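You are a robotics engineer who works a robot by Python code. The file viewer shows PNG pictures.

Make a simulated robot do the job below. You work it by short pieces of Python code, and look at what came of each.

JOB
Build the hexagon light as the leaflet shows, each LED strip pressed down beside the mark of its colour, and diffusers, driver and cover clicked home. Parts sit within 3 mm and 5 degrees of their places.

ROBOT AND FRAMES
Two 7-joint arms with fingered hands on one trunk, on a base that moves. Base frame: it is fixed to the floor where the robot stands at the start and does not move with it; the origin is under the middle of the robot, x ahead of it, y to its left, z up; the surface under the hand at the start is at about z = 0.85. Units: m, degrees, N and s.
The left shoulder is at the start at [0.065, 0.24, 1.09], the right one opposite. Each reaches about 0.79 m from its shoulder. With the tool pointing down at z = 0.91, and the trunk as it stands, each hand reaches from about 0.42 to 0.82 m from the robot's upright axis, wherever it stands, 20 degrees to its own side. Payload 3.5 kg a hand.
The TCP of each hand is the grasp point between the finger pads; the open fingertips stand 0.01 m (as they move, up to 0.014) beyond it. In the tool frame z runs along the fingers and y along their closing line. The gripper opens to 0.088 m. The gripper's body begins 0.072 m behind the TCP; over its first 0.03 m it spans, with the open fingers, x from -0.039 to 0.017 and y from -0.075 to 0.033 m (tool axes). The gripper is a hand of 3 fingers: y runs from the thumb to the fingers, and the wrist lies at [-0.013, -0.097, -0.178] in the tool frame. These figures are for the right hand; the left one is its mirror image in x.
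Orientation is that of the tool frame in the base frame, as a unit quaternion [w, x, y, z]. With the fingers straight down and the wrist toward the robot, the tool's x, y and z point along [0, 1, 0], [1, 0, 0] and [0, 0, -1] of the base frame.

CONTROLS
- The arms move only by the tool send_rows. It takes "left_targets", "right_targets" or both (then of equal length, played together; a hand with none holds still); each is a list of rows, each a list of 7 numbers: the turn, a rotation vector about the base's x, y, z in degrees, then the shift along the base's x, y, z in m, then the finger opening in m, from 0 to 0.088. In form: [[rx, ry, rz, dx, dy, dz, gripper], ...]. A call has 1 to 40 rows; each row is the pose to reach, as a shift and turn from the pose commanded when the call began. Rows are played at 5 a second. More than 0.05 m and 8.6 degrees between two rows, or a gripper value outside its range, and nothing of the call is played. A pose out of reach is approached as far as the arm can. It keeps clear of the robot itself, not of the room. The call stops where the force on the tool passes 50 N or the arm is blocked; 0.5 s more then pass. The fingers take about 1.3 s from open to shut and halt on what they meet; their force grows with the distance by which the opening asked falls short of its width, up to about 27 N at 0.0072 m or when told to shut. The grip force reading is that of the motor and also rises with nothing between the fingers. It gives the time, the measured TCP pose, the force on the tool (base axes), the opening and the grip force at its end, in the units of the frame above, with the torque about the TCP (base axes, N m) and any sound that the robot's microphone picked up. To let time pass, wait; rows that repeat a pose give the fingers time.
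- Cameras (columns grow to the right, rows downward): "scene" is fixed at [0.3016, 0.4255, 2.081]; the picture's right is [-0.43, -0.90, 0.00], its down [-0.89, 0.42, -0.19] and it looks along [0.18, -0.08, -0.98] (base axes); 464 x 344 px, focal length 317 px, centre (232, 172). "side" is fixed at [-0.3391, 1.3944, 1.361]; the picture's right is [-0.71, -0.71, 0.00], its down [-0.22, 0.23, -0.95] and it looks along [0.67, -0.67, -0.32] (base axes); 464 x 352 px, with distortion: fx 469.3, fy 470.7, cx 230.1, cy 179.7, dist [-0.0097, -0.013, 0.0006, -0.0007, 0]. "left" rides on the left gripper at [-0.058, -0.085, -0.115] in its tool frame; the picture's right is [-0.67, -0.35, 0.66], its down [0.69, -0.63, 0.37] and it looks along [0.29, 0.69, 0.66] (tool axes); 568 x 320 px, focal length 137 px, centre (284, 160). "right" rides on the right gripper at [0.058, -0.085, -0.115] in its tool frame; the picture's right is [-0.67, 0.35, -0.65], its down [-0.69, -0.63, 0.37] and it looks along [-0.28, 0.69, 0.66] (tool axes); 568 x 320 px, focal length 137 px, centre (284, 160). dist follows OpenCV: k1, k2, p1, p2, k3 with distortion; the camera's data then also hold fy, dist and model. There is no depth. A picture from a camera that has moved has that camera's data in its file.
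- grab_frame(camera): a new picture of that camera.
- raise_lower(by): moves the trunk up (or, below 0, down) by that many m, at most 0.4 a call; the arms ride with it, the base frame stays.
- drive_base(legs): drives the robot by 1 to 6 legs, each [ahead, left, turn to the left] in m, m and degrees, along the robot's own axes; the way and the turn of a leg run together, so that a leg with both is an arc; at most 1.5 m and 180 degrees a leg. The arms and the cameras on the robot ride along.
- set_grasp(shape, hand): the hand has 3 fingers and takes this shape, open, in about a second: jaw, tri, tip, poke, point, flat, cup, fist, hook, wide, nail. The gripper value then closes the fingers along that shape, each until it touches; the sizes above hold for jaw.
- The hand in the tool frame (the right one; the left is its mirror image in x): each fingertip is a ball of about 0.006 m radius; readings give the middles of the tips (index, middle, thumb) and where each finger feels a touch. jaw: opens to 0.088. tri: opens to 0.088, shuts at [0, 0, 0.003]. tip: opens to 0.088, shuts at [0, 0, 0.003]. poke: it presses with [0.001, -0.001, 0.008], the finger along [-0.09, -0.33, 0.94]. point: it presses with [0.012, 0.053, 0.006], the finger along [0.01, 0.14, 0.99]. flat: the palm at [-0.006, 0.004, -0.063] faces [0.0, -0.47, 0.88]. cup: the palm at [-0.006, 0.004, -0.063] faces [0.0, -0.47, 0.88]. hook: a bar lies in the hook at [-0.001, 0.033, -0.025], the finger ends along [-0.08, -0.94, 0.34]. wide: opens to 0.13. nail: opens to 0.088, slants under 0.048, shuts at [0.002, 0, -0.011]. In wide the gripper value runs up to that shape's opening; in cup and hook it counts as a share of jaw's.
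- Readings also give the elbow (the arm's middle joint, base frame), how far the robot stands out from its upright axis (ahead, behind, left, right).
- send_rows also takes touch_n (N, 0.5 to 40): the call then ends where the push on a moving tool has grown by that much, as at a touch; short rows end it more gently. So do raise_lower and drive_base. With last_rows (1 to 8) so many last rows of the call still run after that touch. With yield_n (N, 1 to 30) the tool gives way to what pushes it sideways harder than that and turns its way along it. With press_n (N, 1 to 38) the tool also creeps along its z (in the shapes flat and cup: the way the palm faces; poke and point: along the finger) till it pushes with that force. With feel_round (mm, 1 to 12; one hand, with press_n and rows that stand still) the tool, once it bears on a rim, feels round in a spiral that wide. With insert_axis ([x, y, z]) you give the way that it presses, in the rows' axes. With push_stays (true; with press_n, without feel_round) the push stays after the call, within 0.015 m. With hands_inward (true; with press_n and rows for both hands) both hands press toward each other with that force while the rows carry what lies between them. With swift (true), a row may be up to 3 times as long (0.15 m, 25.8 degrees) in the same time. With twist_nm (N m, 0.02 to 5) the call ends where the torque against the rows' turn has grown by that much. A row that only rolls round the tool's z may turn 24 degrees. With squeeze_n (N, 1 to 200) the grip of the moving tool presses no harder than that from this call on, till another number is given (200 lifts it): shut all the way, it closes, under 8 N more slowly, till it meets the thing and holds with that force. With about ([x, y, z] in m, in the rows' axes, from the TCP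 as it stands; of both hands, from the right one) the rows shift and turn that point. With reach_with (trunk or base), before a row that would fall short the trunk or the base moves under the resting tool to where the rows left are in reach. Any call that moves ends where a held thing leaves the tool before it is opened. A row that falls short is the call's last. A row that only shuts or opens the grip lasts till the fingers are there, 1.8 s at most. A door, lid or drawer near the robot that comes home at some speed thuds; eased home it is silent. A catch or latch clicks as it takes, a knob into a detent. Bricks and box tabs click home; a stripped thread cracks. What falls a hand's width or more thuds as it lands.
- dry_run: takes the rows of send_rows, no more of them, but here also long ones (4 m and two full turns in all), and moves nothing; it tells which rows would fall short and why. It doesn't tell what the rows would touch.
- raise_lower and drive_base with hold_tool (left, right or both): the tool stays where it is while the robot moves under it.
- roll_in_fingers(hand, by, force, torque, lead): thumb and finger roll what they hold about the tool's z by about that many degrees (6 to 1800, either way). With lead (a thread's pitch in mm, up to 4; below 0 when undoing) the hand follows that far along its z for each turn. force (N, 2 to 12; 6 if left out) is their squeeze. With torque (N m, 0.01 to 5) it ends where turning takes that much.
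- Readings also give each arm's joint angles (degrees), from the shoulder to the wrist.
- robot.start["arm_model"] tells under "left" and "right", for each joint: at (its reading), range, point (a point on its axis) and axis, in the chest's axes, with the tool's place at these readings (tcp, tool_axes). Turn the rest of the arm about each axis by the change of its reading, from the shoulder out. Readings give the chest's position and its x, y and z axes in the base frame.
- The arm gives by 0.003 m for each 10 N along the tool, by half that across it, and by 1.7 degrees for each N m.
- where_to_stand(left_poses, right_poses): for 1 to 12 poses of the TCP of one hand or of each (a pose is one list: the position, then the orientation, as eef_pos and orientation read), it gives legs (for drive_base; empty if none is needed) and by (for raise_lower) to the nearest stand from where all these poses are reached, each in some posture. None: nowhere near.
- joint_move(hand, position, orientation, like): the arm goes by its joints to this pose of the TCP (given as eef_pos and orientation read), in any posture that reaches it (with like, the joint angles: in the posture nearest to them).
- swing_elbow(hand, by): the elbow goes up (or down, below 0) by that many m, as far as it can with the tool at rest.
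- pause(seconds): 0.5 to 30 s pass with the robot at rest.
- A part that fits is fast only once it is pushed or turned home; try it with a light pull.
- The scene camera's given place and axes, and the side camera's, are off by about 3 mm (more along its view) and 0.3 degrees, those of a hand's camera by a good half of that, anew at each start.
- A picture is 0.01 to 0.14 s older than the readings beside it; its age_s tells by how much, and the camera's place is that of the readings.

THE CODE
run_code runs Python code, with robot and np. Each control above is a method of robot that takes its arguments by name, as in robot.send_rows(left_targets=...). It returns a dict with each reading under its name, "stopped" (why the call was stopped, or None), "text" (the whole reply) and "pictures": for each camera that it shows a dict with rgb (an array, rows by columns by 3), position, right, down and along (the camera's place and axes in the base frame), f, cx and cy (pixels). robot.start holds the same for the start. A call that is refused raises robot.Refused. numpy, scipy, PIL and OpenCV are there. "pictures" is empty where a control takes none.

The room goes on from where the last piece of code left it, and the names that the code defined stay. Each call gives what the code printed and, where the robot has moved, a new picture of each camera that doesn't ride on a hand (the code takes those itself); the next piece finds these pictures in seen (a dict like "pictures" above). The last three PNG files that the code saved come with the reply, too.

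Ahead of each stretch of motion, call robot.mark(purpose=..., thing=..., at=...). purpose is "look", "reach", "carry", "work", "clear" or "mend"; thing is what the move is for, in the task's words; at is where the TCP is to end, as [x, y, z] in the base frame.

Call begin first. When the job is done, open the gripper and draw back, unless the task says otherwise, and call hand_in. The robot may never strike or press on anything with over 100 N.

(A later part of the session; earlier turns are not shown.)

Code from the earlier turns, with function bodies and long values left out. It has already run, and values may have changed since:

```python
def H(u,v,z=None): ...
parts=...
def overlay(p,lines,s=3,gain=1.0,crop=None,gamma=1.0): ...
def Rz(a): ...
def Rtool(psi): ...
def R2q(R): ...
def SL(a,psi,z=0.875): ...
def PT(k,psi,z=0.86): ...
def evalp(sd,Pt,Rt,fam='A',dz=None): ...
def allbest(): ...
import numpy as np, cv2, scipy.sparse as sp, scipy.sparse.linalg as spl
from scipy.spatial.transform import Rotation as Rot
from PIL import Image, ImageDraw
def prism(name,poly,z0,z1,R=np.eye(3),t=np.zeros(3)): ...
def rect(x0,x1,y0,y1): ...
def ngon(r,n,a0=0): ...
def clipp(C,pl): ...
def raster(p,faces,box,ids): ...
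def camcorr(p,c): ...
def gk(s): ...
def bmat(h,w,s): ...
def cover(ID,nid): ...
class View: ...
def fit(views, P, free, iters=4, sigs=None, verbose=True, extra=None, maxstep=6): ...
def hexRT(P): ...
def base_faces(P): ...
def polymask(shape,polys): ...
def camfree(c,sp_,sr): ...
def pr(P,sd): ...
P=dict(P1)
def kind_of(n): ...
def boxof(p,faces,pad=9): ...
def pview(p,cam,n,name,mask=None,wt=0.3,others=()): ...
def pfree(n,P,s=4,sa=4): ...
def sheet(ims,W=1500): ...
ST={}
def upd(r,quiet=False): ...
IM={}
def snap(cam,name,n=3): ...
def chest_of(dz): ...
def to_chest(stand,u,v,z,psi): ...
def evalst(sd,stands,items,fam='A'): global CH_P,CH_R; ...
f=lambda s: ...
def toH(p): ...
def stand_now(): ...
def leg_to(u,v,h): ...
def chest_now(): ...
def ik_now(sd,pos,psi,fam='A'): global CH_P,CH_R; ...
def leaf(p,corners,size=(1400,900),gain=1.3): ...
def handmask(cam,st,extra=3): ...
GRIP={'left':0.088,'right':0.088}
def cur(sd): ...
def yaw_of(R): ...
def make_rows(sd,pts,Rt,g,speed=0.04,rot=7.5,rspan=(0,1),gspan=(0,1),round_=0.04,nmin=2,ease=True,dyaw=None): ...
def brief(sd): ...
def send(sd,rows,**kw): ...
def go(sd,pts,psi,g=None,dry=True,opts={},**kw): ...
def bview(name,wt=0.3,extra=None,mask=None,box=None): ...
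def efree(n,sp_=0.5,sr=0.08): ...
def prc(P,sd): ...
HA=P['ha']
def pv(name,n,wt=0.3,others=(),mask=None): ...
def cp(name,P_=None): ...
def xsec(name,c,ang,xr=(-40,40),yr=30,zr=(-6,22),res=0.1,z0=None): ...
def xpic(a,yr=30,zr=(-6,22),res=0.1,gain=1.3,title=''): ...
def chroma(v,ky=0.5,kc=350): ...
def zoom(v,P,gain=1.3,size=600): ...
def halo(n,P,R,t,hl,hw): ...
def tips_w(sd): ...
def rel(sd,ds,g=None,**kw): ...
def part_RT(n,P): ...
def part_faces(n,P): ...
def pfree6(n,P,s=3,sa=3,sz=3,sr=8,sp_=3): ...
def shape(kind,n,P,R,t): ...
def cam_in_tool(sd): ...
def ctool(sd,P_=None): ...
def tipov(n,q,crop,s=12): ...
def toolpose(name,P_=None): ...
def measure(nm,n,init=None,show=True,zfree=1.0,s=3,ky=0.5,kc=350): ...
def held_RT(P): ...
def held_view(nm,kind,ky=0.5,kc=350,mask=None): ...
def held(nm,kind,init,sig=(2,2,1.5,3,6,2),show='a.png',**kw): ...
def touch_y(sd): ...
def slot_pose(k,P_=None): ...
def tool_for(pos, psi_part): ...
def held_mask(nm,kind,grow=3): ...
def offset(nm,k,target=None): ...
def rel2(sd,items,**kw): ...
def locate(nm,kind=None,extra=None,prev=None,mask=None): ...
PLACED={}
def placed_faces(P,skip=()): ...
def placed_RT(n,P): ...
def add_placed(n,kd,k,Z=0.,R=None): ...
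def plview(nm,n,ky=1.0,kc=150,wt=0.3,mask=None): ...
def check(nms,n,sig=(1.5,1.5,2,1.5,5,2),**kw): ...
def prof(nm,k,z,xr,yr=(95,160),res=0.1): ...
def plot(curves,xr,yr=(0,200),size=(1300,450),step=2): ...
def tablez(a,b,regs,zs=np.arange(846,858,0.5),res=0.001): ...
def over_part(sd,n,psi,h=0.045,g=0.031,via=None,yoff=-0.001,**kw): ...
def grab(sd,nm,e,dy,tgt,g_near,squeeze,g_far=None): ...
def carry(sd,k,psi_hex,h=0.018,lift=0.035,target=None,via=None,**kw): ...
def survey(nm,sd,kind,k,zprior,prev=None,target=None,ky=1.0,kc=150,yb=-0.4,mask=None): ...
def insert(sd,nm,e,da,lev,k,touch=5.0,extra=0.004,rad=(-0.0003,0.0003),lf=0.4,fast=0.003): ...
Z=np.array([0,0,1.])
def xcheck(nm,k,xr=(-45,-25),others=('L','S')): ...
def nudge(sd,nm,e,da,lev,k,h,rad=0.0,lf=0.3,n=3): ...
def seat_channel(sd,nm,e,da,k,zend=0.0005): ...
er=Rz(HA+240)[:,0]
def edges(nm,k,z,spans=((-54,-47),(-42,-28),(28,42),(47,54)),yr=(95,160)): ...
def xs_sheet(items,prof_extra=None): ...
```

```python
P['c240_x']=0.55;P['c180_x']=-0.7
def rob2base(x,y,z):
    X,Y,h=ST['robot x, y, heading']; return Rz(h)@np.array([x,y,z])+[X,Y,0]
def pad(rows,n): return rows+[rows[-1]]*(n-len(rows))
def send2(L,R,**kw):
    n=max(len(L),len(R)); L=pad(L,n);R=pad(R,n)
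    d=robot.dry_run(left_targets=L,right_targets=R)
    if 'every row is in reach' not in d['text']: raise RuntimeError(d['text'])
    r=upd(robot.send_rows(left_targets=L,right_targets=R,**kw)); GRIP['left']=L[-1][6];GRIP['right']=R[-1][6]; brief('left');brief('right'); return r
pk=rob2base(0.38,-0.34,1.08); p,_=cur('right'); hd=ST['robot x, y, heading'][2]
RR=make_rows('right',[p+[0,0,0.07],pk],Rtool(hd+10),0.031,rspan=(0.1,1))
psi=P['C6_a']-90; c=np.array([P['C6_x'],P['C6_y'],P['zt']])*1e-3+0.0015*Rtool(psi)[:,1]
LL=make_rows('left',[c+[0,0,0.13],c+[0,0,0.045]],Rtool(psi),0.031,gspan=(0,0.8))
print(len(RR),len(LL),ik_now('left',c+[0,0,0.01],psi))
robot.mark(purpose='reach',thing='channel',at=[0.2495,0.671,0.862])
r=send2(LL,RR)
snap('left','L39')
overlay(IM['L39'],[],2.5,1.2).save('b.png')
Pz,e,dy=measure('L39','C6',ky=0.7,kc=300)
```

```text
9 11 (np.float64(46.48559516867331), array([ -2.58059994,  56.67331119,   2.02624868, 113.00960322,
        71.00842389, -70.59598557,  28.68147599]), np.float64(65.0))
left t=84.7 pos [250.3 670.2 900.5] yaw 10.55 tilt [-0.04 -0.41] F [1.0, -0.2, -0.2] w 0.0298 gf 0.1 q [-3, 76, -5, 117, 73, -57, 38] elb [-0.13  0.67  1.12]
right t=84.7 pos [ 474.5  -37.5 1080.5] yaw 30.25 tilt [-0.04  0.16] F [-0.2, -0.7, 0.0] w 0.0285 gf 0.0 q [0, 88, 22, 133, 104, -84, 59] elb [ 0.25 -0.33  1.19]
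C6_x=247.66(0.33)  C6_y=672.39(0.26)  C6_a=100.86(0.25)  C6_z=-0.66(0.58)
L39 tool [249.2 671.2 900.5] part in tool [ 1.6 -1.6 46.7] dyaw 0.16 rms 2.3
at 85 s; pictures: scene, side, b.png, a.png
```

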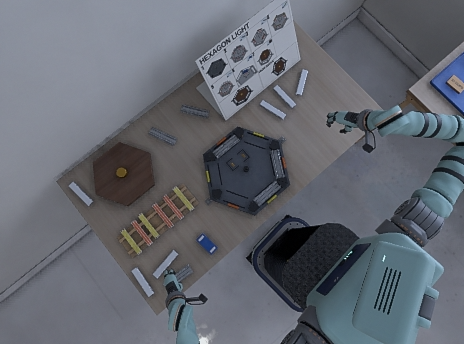

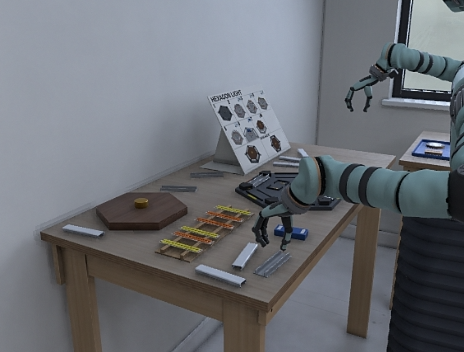

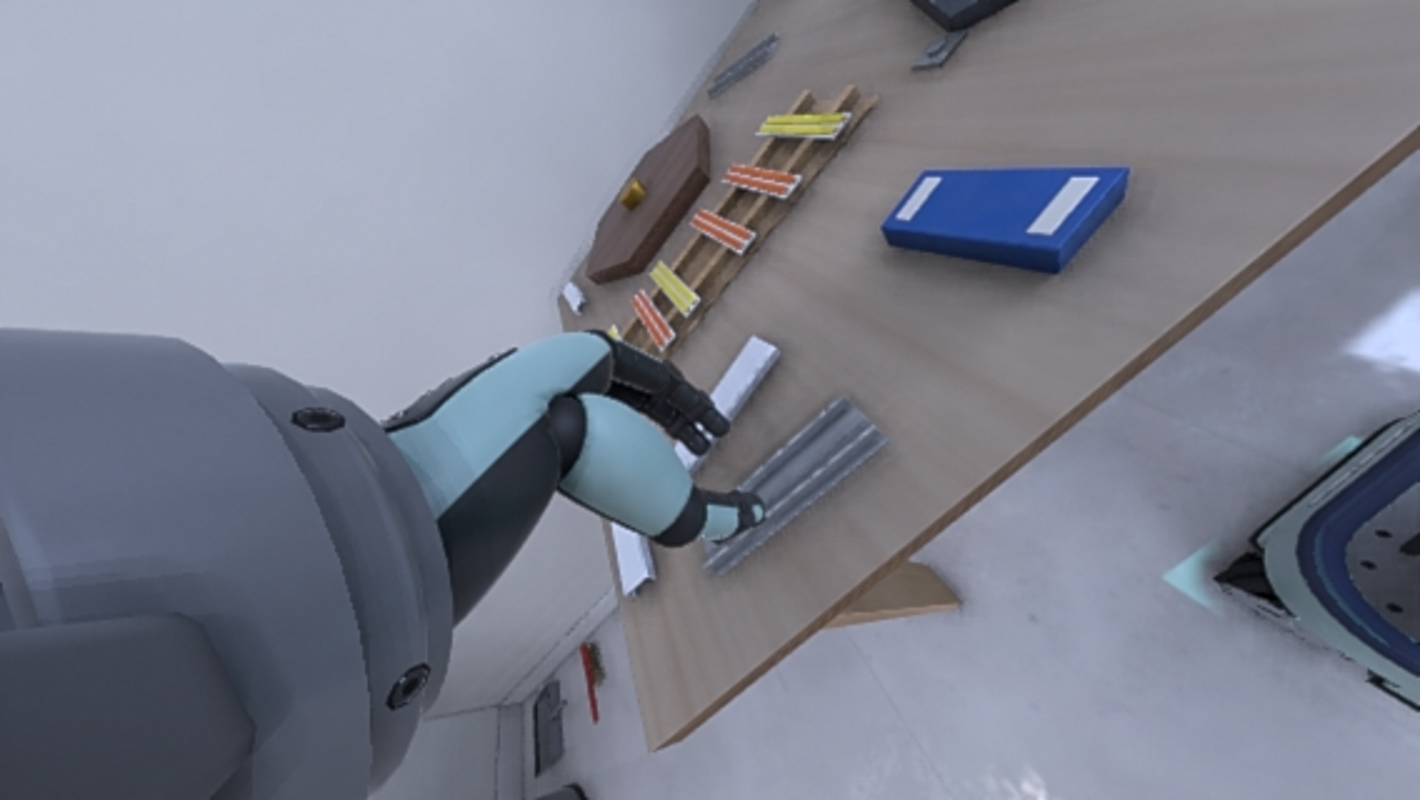

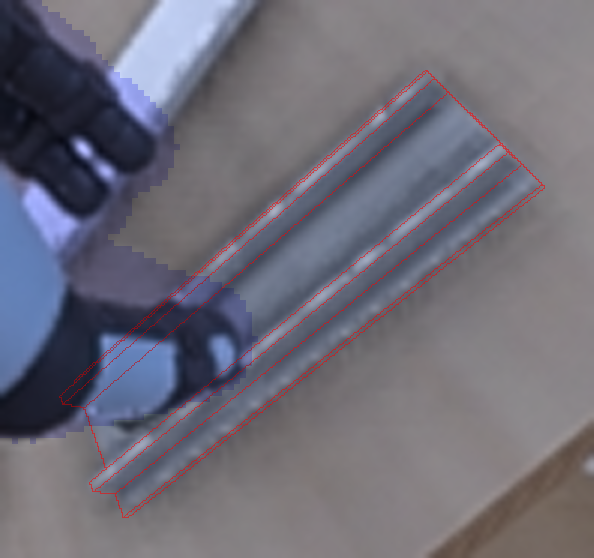

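```python
def descend(sd,nm,e,dy,tgt,g_near,g_far=None):
    t,R=toolpose(nm)
    lev=np.degrees(Rot.from_matrix(Rtool(yaw_of(R))@R.T).as_rotvec()); rv=np.array([lev[0],lev[1],dy])
    Rn=Rtool(yaw_of(R)+dy); d=R@e-Rn@(np.array(tgt)*1e-3); h=-d[2]
    g0=GRIP[sd] if g_far is None else g_far
    return rel2(sd,[(rv*f,np.array([d[0]*f,d[1]*f,d[2]+rem]),g) for f,rem,g in ((0.6,h*0.72,g0),(1,h*0.38,g0),(1,0.005,g0),(1,0.001,g_near),(1,0,g_near))])
r=descend('left','L39',e,dy,(1.2,-1.2,11.5),0.026)
r=rel('left',[-Z*0.0008*(i+1) for i in range(8)],touch_n=2.5)
print(ST['left_fingertips'])
snap('left','L40')
v=held('L40','C',(1.2,-1.2,8.5,0,0,0),sig=(2,3,3,3,0.5,0.3),ky=0.7,kc=300)
```

```text
left t=86.2 pos [250.9 669.5 864.4] yaw 11.12 tilt [0.06 0.25] F [-0.3, -0.4, -0.1] w 0.0264 gf 0.1 q [-1, 71, -9, 114, 68, -56, 36] elb [-0.13  0.66  1.09]
    {"left joints allow a turn about the tool's z of": [260.0, -90.0]}
STOPPED: stopped in row 8 (left hand): the force on the tool changed by as much as was asked; the commanded pose now lies on the row's line, as far along as the tool got
left t=88.4 pos [251.3 669.9 861.2] yaw 11.12 tilt [0.15 0.18] F [-0.8, -0.1, 3.5] w 0.0265 gf 0.0 q [-2, 70, -9, 113, 67, -56, 36] elb [-0.13  0.66  1.08]
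    {'left_touch': [None, [0.0077, 0.0175, 0.0097], None], "left joints allow a turn about the tool's z of": [260.0, -190.0], 'stopped in row 8 (left hand)': "the force on the tool changed by as much as was asked; the commanded pose now lies on the row's line, as far along as the tool got"}
[[-0.0048, 0.0185, 0.0022], [0.0093, 0.0184, 0.0026], [-0.0003, -0.0186, 0.0027]]
h_x=1.38(0.21)  h_y=0.19(0.41)  h_z=9.10(0.55)  h_a=-0.08(0.32)  h_r=-0.12(0.48)  h_p=0.02(0.29)
rms 2.4
at 88 s; pictures: scene, side, a.png
```

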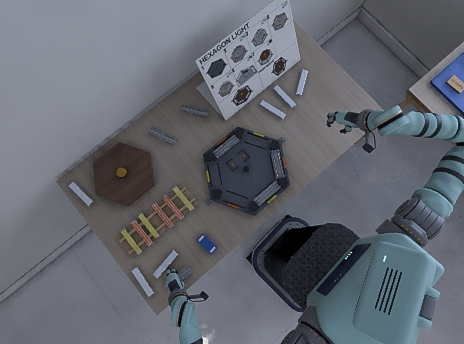

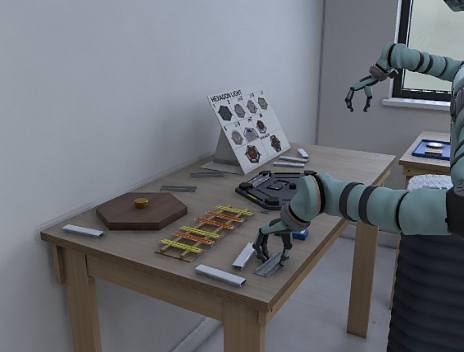

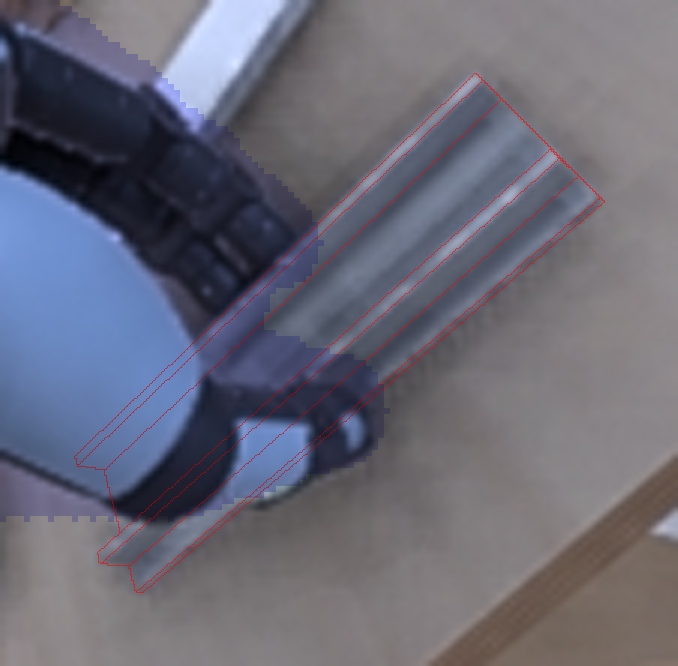

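```python
r=rel('left',[Z*0,Z*0],g=0.0,squeeze_n=6); print(ST['left_fingertips'])
assert 0.017<ST['left_width']<0.027
P.update(h_x=1.4,h_y=touch_y('left')-1.0,h_z=9.0,h_a=0,h_r=0,h_p=0)
robot.mark(purpose='carry',thing='channel',at=[float(x) for x in slot_pose(120)[0]+[0,0,0.01]])
carry('left',120,-60,h=0.019,lift=0.055)
print(ST['left_fingertips'])
snap('left','L41')
v=held('L41','C',(1.4,-1,9,0,0,0),sig=(2,3,3,3,1,0.5),ky=1,kc=150,show=None);print(touch_y('left'))
e,da,lev=survey('L41','left','C',120,9.2,yb=-1.0)
```

```text
left t=89.5 pos [251.4 669.8 861.3] yaw 11.12 tilt [0.13 0.34] F [0.2, 0.8, 1.6] w 0.0217 gf 5.6 q [-1, 70, -9, 113, 67, -56, 36] elb [-0.13  0.66  1.09]
    {'left_mean force': [0.06, 0.22, 1.74], 'left_touch': [[-0.006, 0.0137, 0.0052], [0.0081, 0.013, 0.005], [-0.0001, -0.0123, 0.0022]], 'right_mean force': [0.01, -0.2, -0.22], "left joints allow a turn about the tool's z of": [260.0, -190.0]}
[[-0.0055, 0.0152, 0.0034], [0.0096, 0.0169, 0.0037], [0.0005, -0.0165, 0.0016]]
left t=92.5 pos [417.6 354.7 892.6] yaw -44.97 tilt [ 0.09 -0.21] F [-0.5, -1.2, -1.5] w 0.0218 gf 6.3 q [46, 37, -45, 104, 81, -77, 15] elb [0.12 0.59 1.03]
    {'left_touch': [[-0.0048, 0.0111, 0.003], [0.009, 0.0123, 0.0031], [0.0005, -0.0127, 0.0016]], "left joints allow a turn about the tool's z of": [250.0, -110.0]}
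[[-0.0055, 0.0152, 0.0034], [0.0096, 0.0169, 0.0037], [0.0005, -0.0165, 0.0016]]
h_x=0.57(0.24)  h_y=-2.13(0.42)  h_z=7.07(0.55)  h_a=0.50(0.36)  h_r=0.28(0.77)  h_p=-0.09(0.43)
rms 3.2
-0.22500000000000125
h_x=0.82(0.25)  h_y=-1.01(0.32)  h_z=8.63(0.38)  h_a=1.14(0.36)  h_r=0.87(1.01)  h_p=-0.72(0.46)
rms 3.1
L41 cam err [ 0.21 -0.56  0.33  0.01 -0.01  0.13] rms 2.8 tool [416.  353.8 894.4]
slot-part (radial,tangential,z) mm [ -1.76  -2.67 -20.33] dyaw -1.11 level [0.91 0.79 0.  ]
at 93 s; pictures: scene, side, a.png
```

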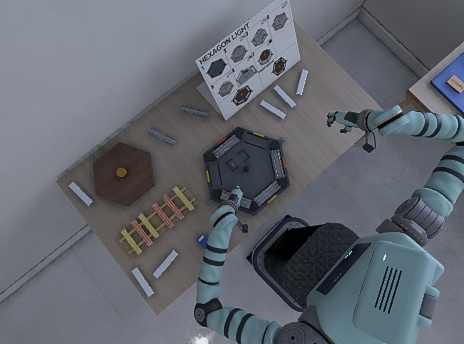

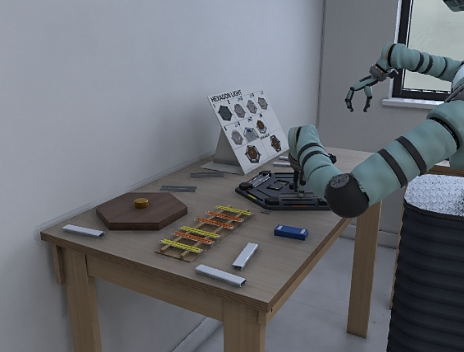

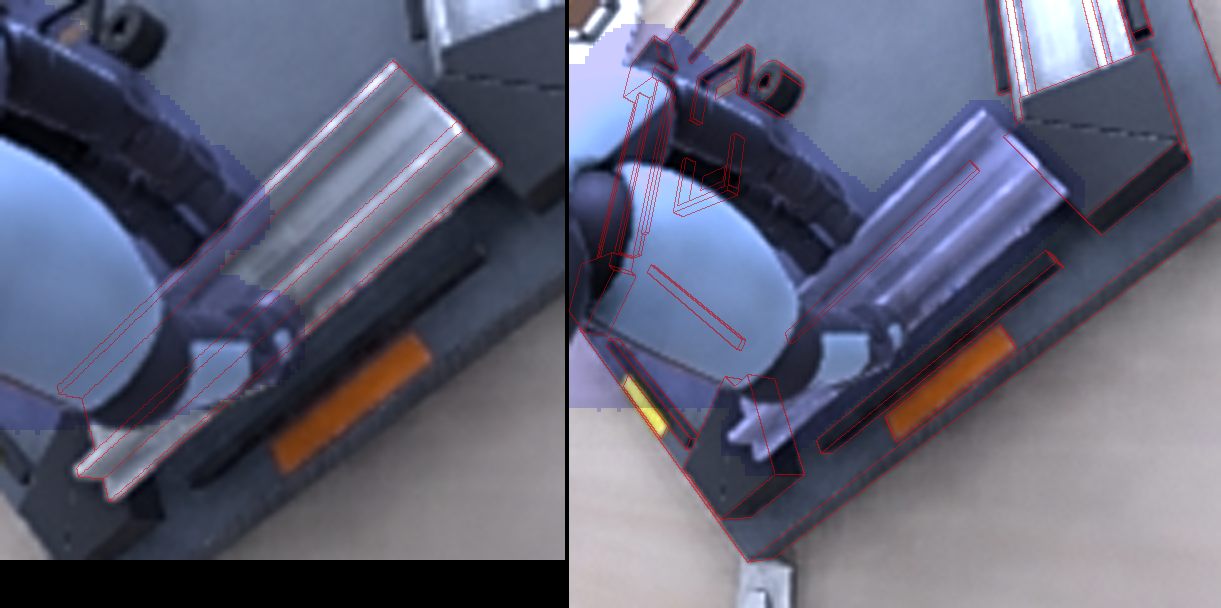

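```python
def path_rows(sd,nm,k,steps,e,da,lev,lf=0.3,s=None):
    # steps: (z mm, tangential mm, radial mm, pitch deg, opening); pitch>0 lowers the +s end
    t,R=toolpose(nm); th=held_RT(P)[1]; pp=t+R@th; er,et=Rz(HA+k)[:,0],Rz(HA+k)[:,1]; g=GRIP[sd]
    if s is None: s=np.sign((cp(nm)['position']-pp)@et)
    R1=Rot.from_rotvec(np.radians([lev[0]*lf,lev[1]*lf,da])); it=[]
    for st in steps:
        z,tt,rr,pt=st[:4]
        Rr=Rot.from_rotvec(-s*er*np.radians(pt))*R1
        pn=pp+e+(Z*z+et*s*tt+er*rr)*1e-3
        it.append((np.degrees(Rr.as_rotvec()),pn-Rr.as_matrix()@R@th-t,st[4] if len(st)>4 else g))
    return it
def tilt_in(sd,nm,k,e,da,lev,r0=-1.0):
    h=-e[2]*1000
    steps=[(h-1,-2.5,r0,1.5),(max(h-4,16),-2.5,r0,4.5),(13,-2.5,r0,5),(11.3,-2,r0,5),(11,0,r0,5),(11,1.7,r0,5),(10,1.7,r0,4.2),(8,1.6,r0,2.5),(6,1.2,r0,0.8),(4.2,0.7,r0,0),(2.6,0.4,r0,0),(2.0,0.3,r0,0),(2.0,0.3,r0,0)]
    return rel2(sd,path_rows(sd,nm,k,steps,e,da,lev))
it=path_rows('left','L41',120,[(11,0,0,5)],e,da,lev); Rr=Rot.from_rotvec(np.radians(it[0][0])); print(Rr.apply(Rz(HA+120)[:,1]),(cp('L41')['position']-toolpose('L41')[0])@Rz(HA+120)[:,1])
r=tilt_in('left','L41',120,e,da,lev)
e,da,lev=survey('L42','left','C',120,9.0,yb=-1.0,prev='L41')
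```

```text
[-0.71801381 -0.69113279 -0.08241137] 0.05785104992014994
left t=95.2 pos [421.4 353.  875.5] yaw -46.31 tilt [-0.26  0.02] F [0.8, -0.7, 3.1] w 0.0209 gf 6.0 q [45, 35, -44, 100, 81, -75, 10] elb [0.12 0.59 1.02]
    {'left_touch': [[-0.0046, 0.0122, 0.004], [0.0088, 0.0122, 0.0027], [-0.0013, -0.0149, 0.0036]], "left joints allow a turn about the tool's z of": [240.0, -110.0]}
h_x=1.44(0.42)  h_y=-1.23(0.35)  h_z=8.83(0.42)  h_a=0.04(0.41)  h_r=0.84(0.96)  h_p=-0.20(0.53)
rms 3.3
L42 cam err [-0.45 -0.31 -1.49  0.01 -0.03  0.07] rms 3.0 tool [419.8 353.1 876.8]
slot-part (radial,tangential,z) mm [ 1.27  0.1  -2.54] dyaw 1.43 level [0.03 0.57 0.  ]
at 95 s; pictures: scene, side, a.png
```

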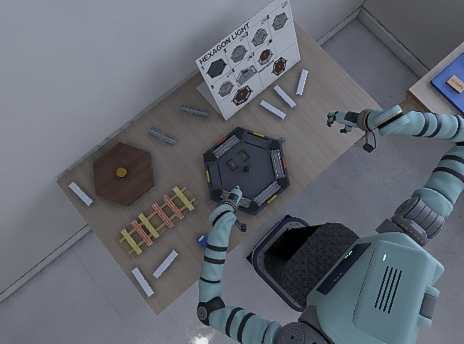

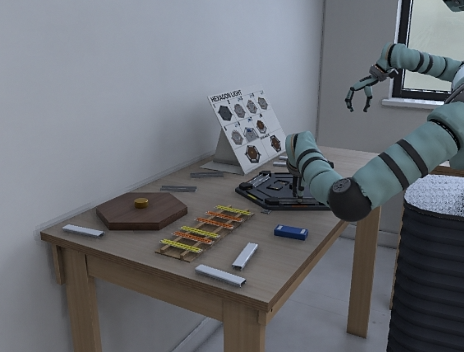

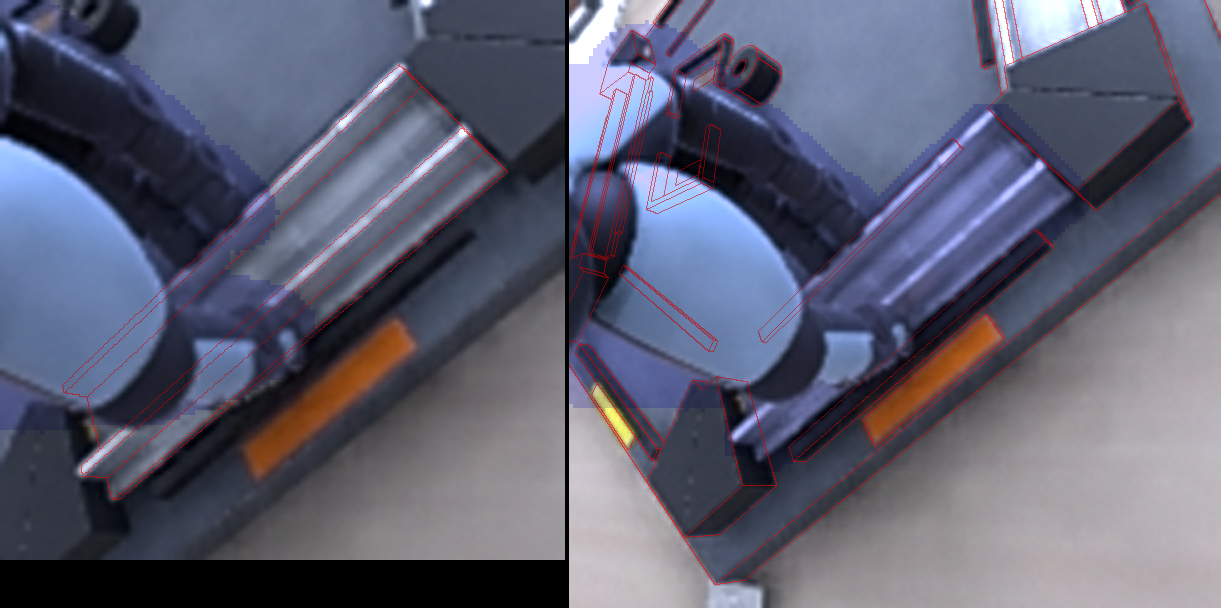

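```python
def sweep(sd,k,e,da,extra=3.2,up=1.2):
    er=Rz(HA+k)[:,0]; w=er*(max(e@er,0)+extra*1e-3); rv=np.array([0,0,da*0.7]); u=Z*up*1e-3; g=0.027
    b=er*(e@er+0.0005)
    return rel2(sd,[(rv,u*0.3,g),(rv,u+w*0.3,g),(rv,u+w*0.65,g),(rv,u+w,g),(rv,u+w,g),(rv,u+b,g),(rv,b+Z*0.006,g),(rv,b+Z*0.017,g),(rv,b+Z*0.028,g)])
robot.mark(purpose='work',thing='channel',at=[0.417,0.356,0.905])
r=sweep('left',120,e,da)
snap('left','L43'); add_placed('c120','C',120)
locate('L43',extra=placed_faces,prev='L42')
Ph,vs=check(['L43'],'c120',sig=(1.5,1.5,0.1,1.5,0.3,0.1))
sheet([edges('L43',120,1.8),zoom(vs[0],P,1.6,600),xs_sheet([('L43',120,(25,45))])],1300).save('a.png')
```

```text
left t=97.4 pos [420.3 353.9 904.1] yaw -45.44 tilt [-0.3   0.13] F [-0.2, 0.1, 0.4] w 0.0267 gf 0.0 q [48, 37, -44, 103, 84, -78, 15] elb [0.12 0.59 1.03]
    {"left joints allow a turn about the tool's z of": [250.0, -110.0]}
L43 cam err [ 1.87 -0.04  0.37  0.06 -0.04  0.07] rms 3.1 tool [418.9 354.  904.6]
c120_x=-0.01(0.21)  c120_y=-0.65(0.48)  c120_z=-0.00(0.10)  c120_a=-0.13(0.26)  c120_r=0.00(0.29)  c120_p=-0.01(0.10)
at 97 s; pictures: scene, side, a.png
```

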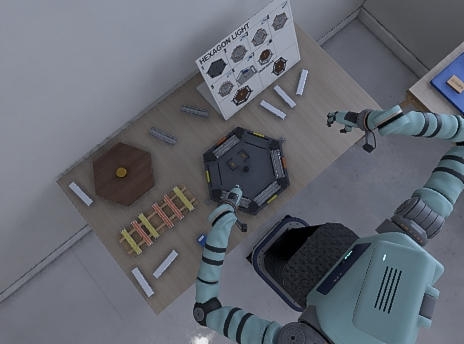

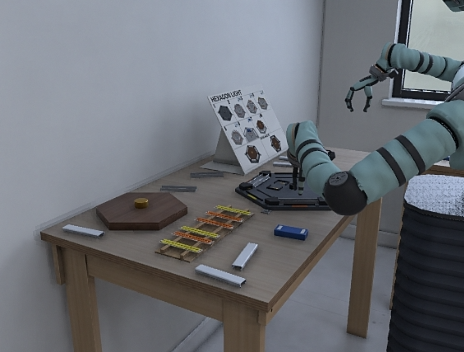

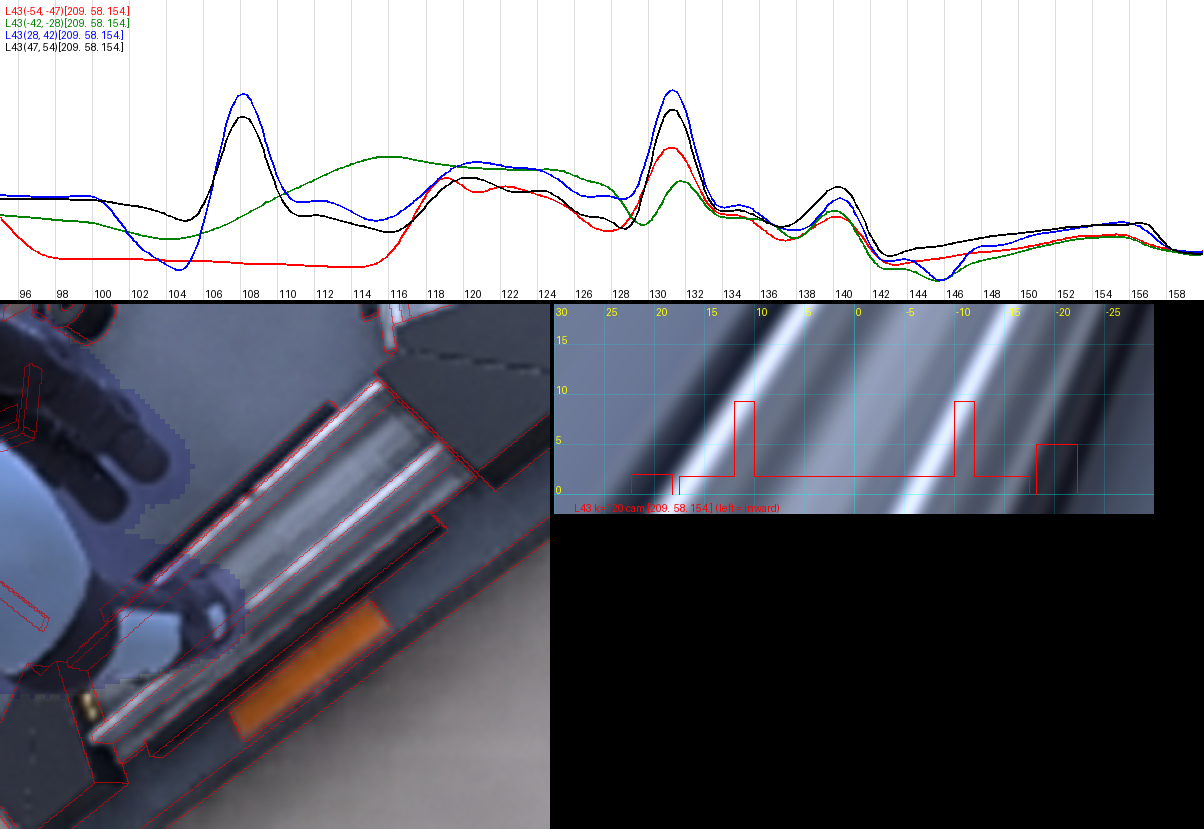

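```python
for k in ('C4','C5'): parts[k]=(*toH([P[k+'_x']*1e-3,P[k+'_y']*1e-3]),P[k+'_a']-HA); print(k,parts[k])
items=[PT('C4',parts['C4'][2]-90),PT('C4',parts['C4'][2]-90,0.93),PT('C5',parts['C5'][2]-90),PT('C5',parts['C5'][2]-90,0.93),SL(0,0),SL(60,-120),SL(300,-60),SL(300,-60,0.93)]
stands=[(u,v,h,0.098) for u in (-0.45,-0.46) for v in (0.06,0.09,0.12,0.15,0.18) for h in (-35,-40,-45,-50)]
mg,Q,sw=evalst('left',stands,items)
for i in np.argsort(-mg.min(1))[:8]: print(stands[i],np.round(mg[i]))
```

```text
C4 (np.float64(0.3205514515397702), np.float64(-0.000879396071231368), np.float64(34.8492069994596))
C5 (np.float64(0.3202867442443472), np.float64(0.1645460512506255), np.float64(24.259213987479093))
(-0.45, 0.12, -50, 0.098) [39. 47. 38. 46. 44. 44. 53. 46.]
(-0.45, 0.09, -50, 0.098) [42. 50. 37. 45. 41. 42. 46. 39.]
(-0.45, 0.15, -50, 0.098) [34. 43. 39. 46. 42. 47. 60. 53.]
(-0.45, 0.06, -50, 0.098) [44. 52. 35. 43. 36. 39. 40. 33.]
(-0.46, 0.12, -50, 0.098) [33. 42. 33. 42. 46. 44. 55. 49.]
(-0.45, 0.09, -45, 0.098) [35. 44. 33. 41. 46. 43. 53. 46.]
(-0.46, 0.09, -50, 0.098) [37. 45. 32. 40. 43. 41. 49. 42.]
(-0.45, 0.06, -45, 0.098) [38. 46. 31. 40. 41. 40. 46. 39.]
at 97 s; pictures: none, as the robot has not moved
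```

```python
robot.mark(purpose='clear',thing='channel',at=[0.42,0.354,0.97])
p,R=cur('left'); go('left',[p+[0,0,0.065]],R)
robot.mark(purpose='reach',thing='channel',at=[float(x) for x in H(0.1243,0,0.91)])
lg=leg_to(-0.455,0.10,-45);print(lg)
r=upd(robot.drive_base(legs=[lg])); print(stand_now()); brief('left');brief('right'); print(toH(cur('left')[0]),ST['stands out'])
snap('left','L44');overlay(IM['L44'],[],2.5,1.2).save('b.png')
```

```text
left t=98.4 pos [420.3 353.4 967.7] yaw -45.44 tilt [-0.3   0.13] F [0.6, 0.2, -0.1] w 0.0267 gf 0.0 q [55, 40, -43, 107, 92, -84, 23] elb [0.14 0.61 1.07]
    {"left joints allow a turn about the tool's z of": [100.0, -90.0]}
[0.03364523272446728, 0.10019031354946051, -49.9798963624175]
(np.float64(-0.4505243080132208), np.float64(0.0974101834151334), np.float64(-44.6201036375825), 0.09600000000000003)
left t=101.0 pos [466.5  55.9 966.9] yaw -95.39 tilt [-0.1   0.35] F [-1.0, -0.6, -0.4] w 0.0267 gf 0.1 q [55, 40, -43, 107, 92, -84, 23] elb [0.48 0.43 1.07]
right t=101.0 pos [ 201.2 -237.8 1079.6] yaw -19.63 tilt [0. 0.] F [-0.4, 0.0, -0.3] w 0.0285 gf 0.2 q [-1, 88, 22, 133, 104, -84, 59] elb [-0.17 -0.26  1.2 ]
[-0.09402881 -0.1942428 ] [0.499, 0.258, 0.449, 0.608]
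at 101 s; pictures: scene, side, b.png
```

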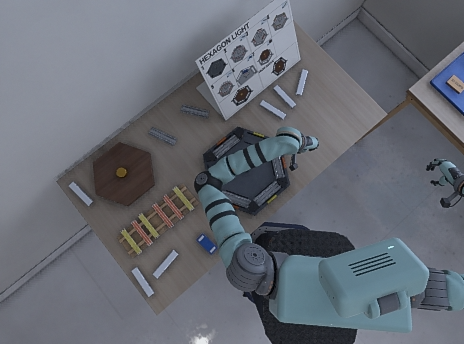

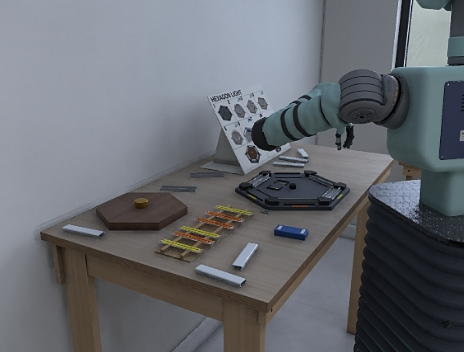

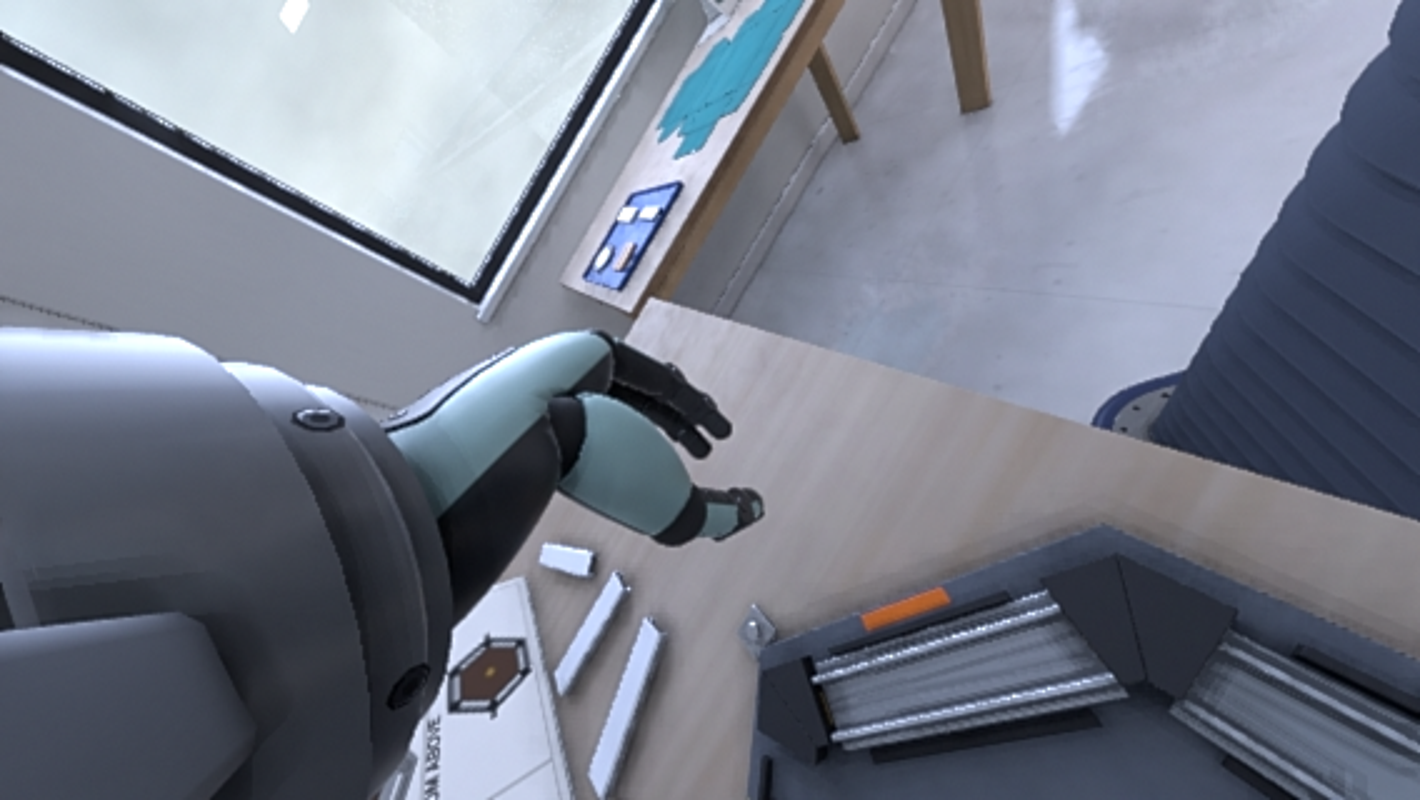

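```python
robot.mark(purpose='mend',thing='channel',at=[float(x) for x in H(0.1243,0,0.878)])
t=slot_pose(0)[0]+[0,0,0.036]; p,_=cur('left')
go('left',[t+[0,0,0.04]+(p-t)*[0.1,0.1,0],t],HA,0.031,rspan=(0,0.9))
snap('left','L45'); locate('L45',extra=placed_faces)
Ph,vs=check(['L45'],'c0',sig=(1.5,1.5,0.1,1.5,0.3,0.1))
sheet([edges('L45',0,1.8),zoom(vs[0],P,1.6,600),xs_sheet([('L45',0,(-45,-25))])],1300).save('a.png')
```

```text
left t=104.9 pos [627.7 299.7 902.9] yaw 15.11 tilt [0.14 0.18] F [0.1, -0.9, -0.2] w 0.0299 gf 0.0 q [37, 61, -39, 113, 69, -116, 130] elb [0.45 0.56 1.08]
    {"left joints allow a turn about the tool's z of": [320.0, -20.0]}
L45 cam err [-1.26  1.63 -0.44 -0.08  0.16  0.14] rms 3.1 tool [624.3 301.5 902.6]
c0_x=-0.97(0.24)  c0_y=-0.35(0.47)  c0_z=0.04(0.10)  c0_a=0.27(0.31)  c0_r=0.09(0.29)  c0_p=-0.01(0.10)
at 105 s; pictures: scene, side, a.png
```

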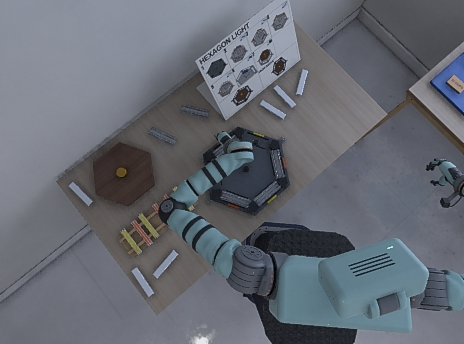

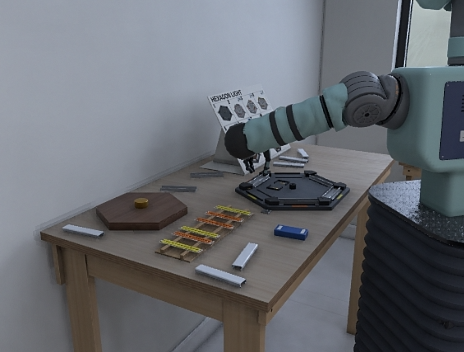

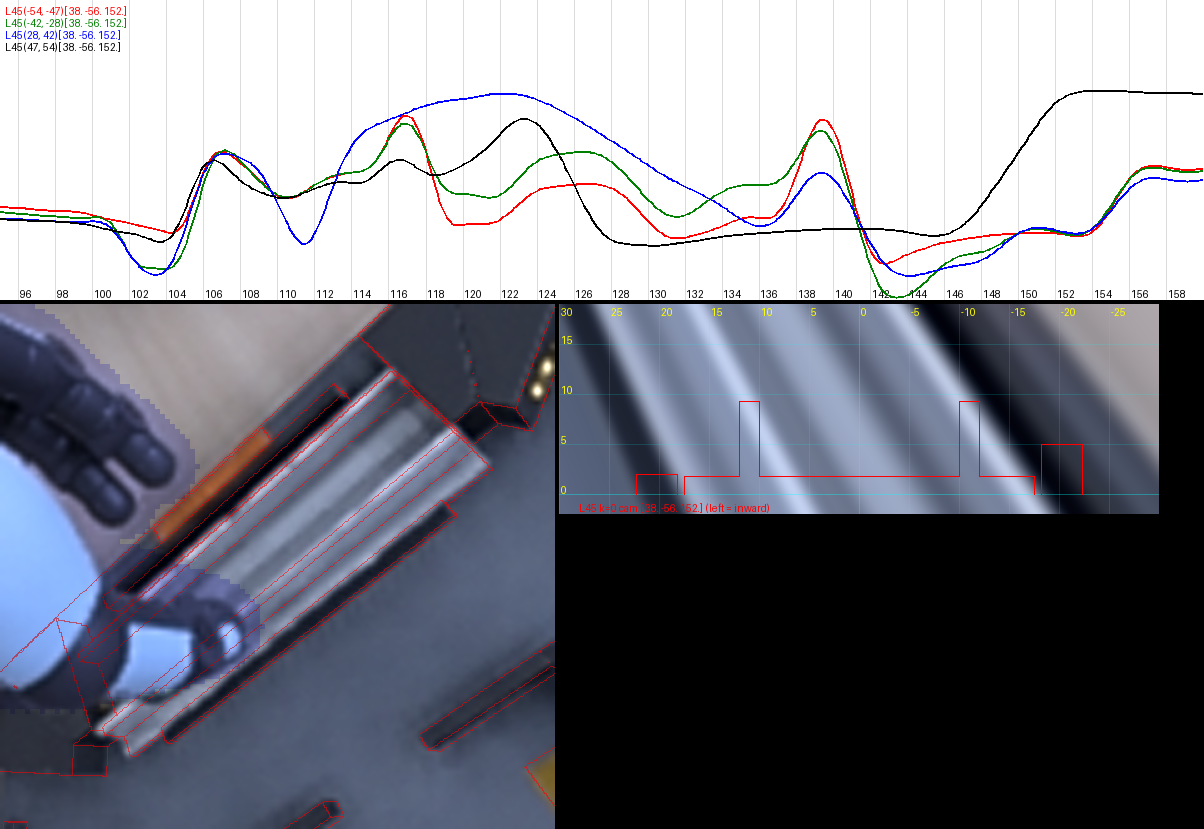

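```python
t,R=toolpose('L45'); er=Rz(HA)[:,0]; d=slot_pose(0)[0]-er*0.0015+Z*0.0125-t; print(d,ST['left_fingertips'])
r=rel('left',[d*[1,1,0.5],d*[1,1,0.85],d,d+er*0.003,d+er*0.0055,d+er*0.007,d+er*0.007])
print(ST['left_fingertips'])
r=rel('left',[-er*0.004,-er*0.0045+Z*0.005,-er*0.0045+Z*0.015,-er*0.0045+Z*0.026])
snap('left','L46'); locate('L46',extra=placed_faces,prev='L45')
Ph,vs=check(['L46'],'c0',sig=(1.5,1.5,0.1,1.5,0.3,0.1))
sheet([edges('L46',0,1.8),zoom(vs[0],Ph,1.6,600),xs_sheet([('L46',0,(-45,-25))])],1300).save('a.png')
```

```text
[ 0.00124957 -0.00178474 -0.02465969] [[-0.0053, 0.0212, 0.0033], [0.0087, 0.0207, 0.0033], [-0.0004, -0.0219, 0.0026]]
left t=106.4 pos [634.7 300.4 878. ] yaw 15.11 tilt [0.14 0.18] F [-0.2, 0.4, 0.1] w 0.0304 gf 0.1 q [35, 60, -40, 109, 64, -111, 127] elb [0.45 0.56 1.07]
    {"left joints allow a turn about the tool's z of": [320.0, -30.0]}
[[-0.0053, 0.0212, 0.0033], [0.0097, 0.0219, 0.0029], [-0.0004, -0.0219, 0.0026]]
left t=108.2 pos [629.4 298.7 903.1] yaw 15.11 tilt [0.14 0.18] F [-1.5, 0.3, -1.0] w 0.0305 gf 0.1 q [37, 61, -39, 112, 69, -116, 130] elb [0.45 0.56 1.08]
    {"left joints allow a turn about the tool's z of": [320.0, -20.0]}
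L46 cam err [-1.19  1.43 -1.31 -0.19  0.02 -0.04] rms 3.0 tool [627.2 300.8 904. ]
c0_x=-0.54(0.21)  c0_y=-0.30(0.45)  c0_z=0.00(0.10)  c0_a=0.21(0.29)  c0_r=-0.10(0.29)  c0_p=0.00(0.10)
at 108 s; pictures: scene, side, a.png
```

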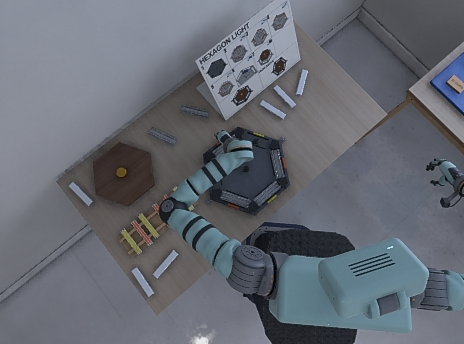

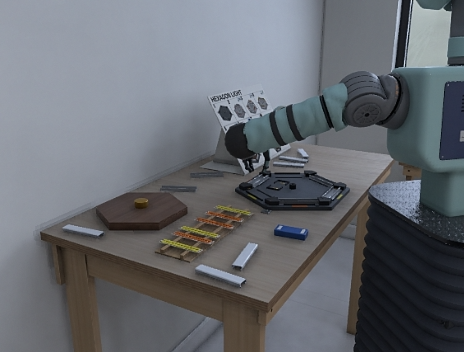

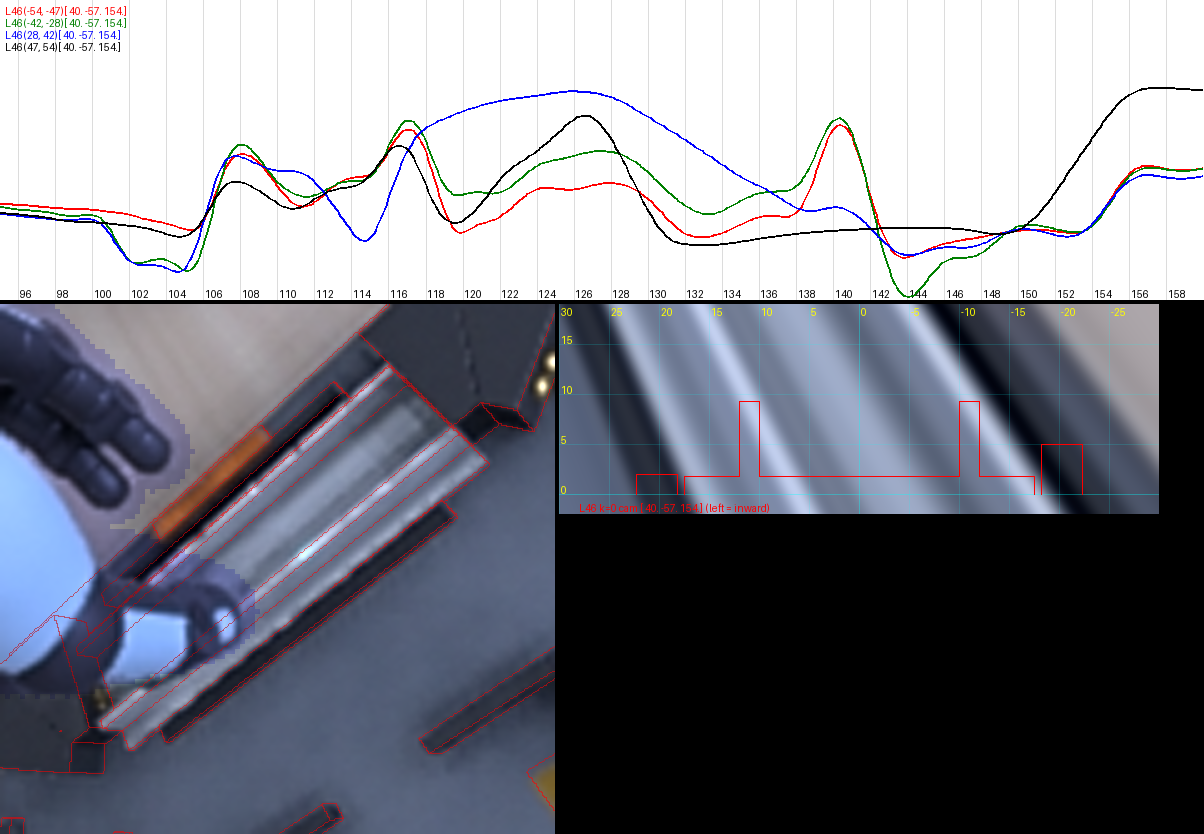

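```python
import inspect
P['c0_x']=-0.6
print(PLACED)
print(cur('left'))
```

```text
{'c0': 'C', 'c180': 'C', 'c240': 'C', 'c120': 'C'}
(array([0.6294, 0.2987, 0.9031]), array([[-0.26074088,  0.9654036 , -0.00317567],
       [ 0.9654036 ,  0.26074888,  0.00243175],
       [ 0.00317567, -0.00243175, -0.999992  ]]))
at 108 s; pictures: none, as the robot has not moved
```

```python
sd='left'
robot.mark(purpose='reach',thing='fifth channel',at=[0.8168,0.3501,0.866])
r=over_part(sd,'C4',P['C4_a']-90)
snap(sd,'L47')
Pz,e,dy=measure('L47','C4',ky=0.7,kc=300)
```

```text
left t=110.5 pos [819.1 350.5 900. ] yaw -40.20 tilt [-0.15  0.06] F [0.7, 1.0, -0.8] w 0.0307 gf 0.0 q [49, 56, -27, 50, 93, -62, -3] elb [0.48 0.51 1.1 ]
    {"left joints allow a turn about the tool's z of": [20.0, -100.0]}
C4_x=818.64(0.33)  C4_y=353.55(0.26)  C4_a=49.52(0.26)  C4_z=-0.56(0.60)
L47 tool [818.2 352.3 899. ] part in tool [ 1.3 -0.5 45.1] dyaw -0.15 rms 2.3
at 110 s; pictures: scene, side, a.png
```

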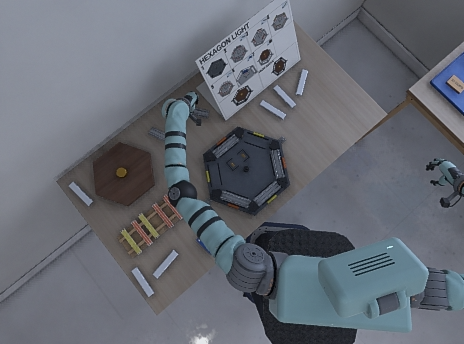

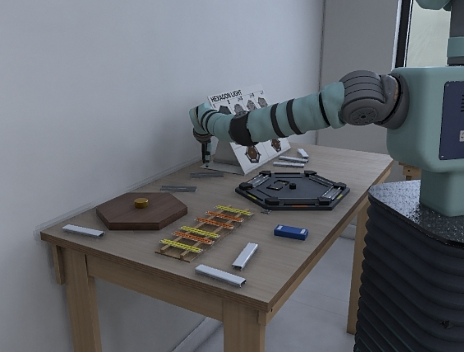

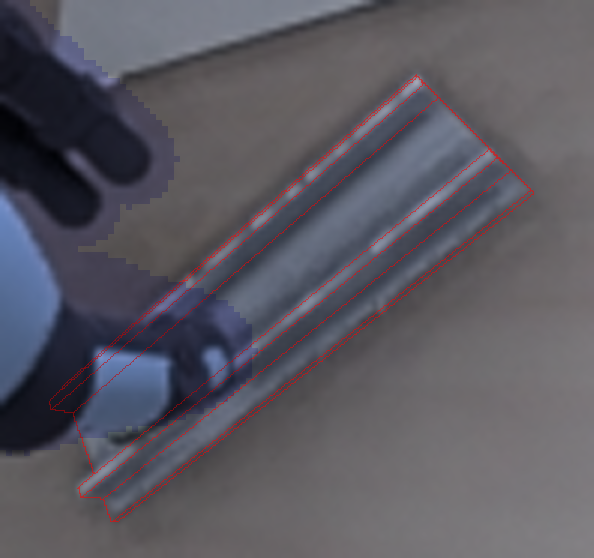

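```python
r=descend(sd,'L47',e,dy,(1.2,-1.2,11.5),0.026)
r=rel(sd,[-Z*0.0008*(i+1) for i in range(8)],touch_n=2.5)
print(r['stopped'])
r=rel(sd,[Z*0,Z*0],g=0.0,squeeze_n=6)
print(touch_y(sd), ST.get('left_touch'))
snap(sd,'L48')
P.update(h_x=1.4,h_y=touch_y(sd)-1.0,h_z=9,h_a=0,h_r=0,h_p=0)
vh=held('L48','C',(1.4,touch_y(sd)-1.0,9.2,0,0,0),sig=(2,0.6,0.6,3,2,0.6),ky=0.7,kc=300)
```

```text
left t=112.4 pos [819.5 348.7 866.5] yaw -40.10 tilt [-0.05  0.1 ] F [0.5, 0.0, 0.1] w 0.0259 gf 0.1 q [48, 52, -27, 44, 91, -59, -9] elb [0.48 0.5  1.08]
    {"left joints allow a turn about the tool's z of": [10.0, -100.0]}
left t=114.2 pos [820.  347.6 860.6] yaw -40.10 tilt [-0.05  0.1 ] F [0.1, -0.1, 1.3] w 0.0259 gf 0.0 q [48, 51, -27, 43, 91, -58, -10] elb [0.48 0.5  1.08]
    {'left_touch': [[-0.0049, 0.0178, 0.0086], None, None], "left joints allow a turn about the tool's z of": [10.0, -90.0]}
None
left t=115.3 pos [819.6 347.5 860.8] yaw -40.20 tilt [-0.1  -0.05] F [0.5, 0.6, 3.2] w 0.0204 gf 6.0 q [48, 51, -27, 43, 91, -58, -10] elb [0.48 0.49 1.08]
    {'left_mean force': [0.69, -0.26, 2.32], 'left_touch': [[-0.0056, 0.0128, 0.0073], [0.0115, 0.0152, 0.0094], [0.0005, -0.0146, 0.0031]], 'right_mean force': [0.09, -0.05, 0.24], "left joints allow a turn about the tool's z of": [10.0, -90.0]}
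-0.9750000000000019 [[-0.0056, 0.0128, 0.0073], [0.0115, 0.0152, 0.0094], [0.0005, -0.0146, 0.0031]]
h_x=2.10(0.20)  h_y=-1.88(0.33)  h_z=8.59(0.38)  h_a=0.81(0.36)  h_r=-0.34(1.17)  h_p=-0.36(0.45)
rms 2.3
at 115 s; pictures: scene, side, a.png
```

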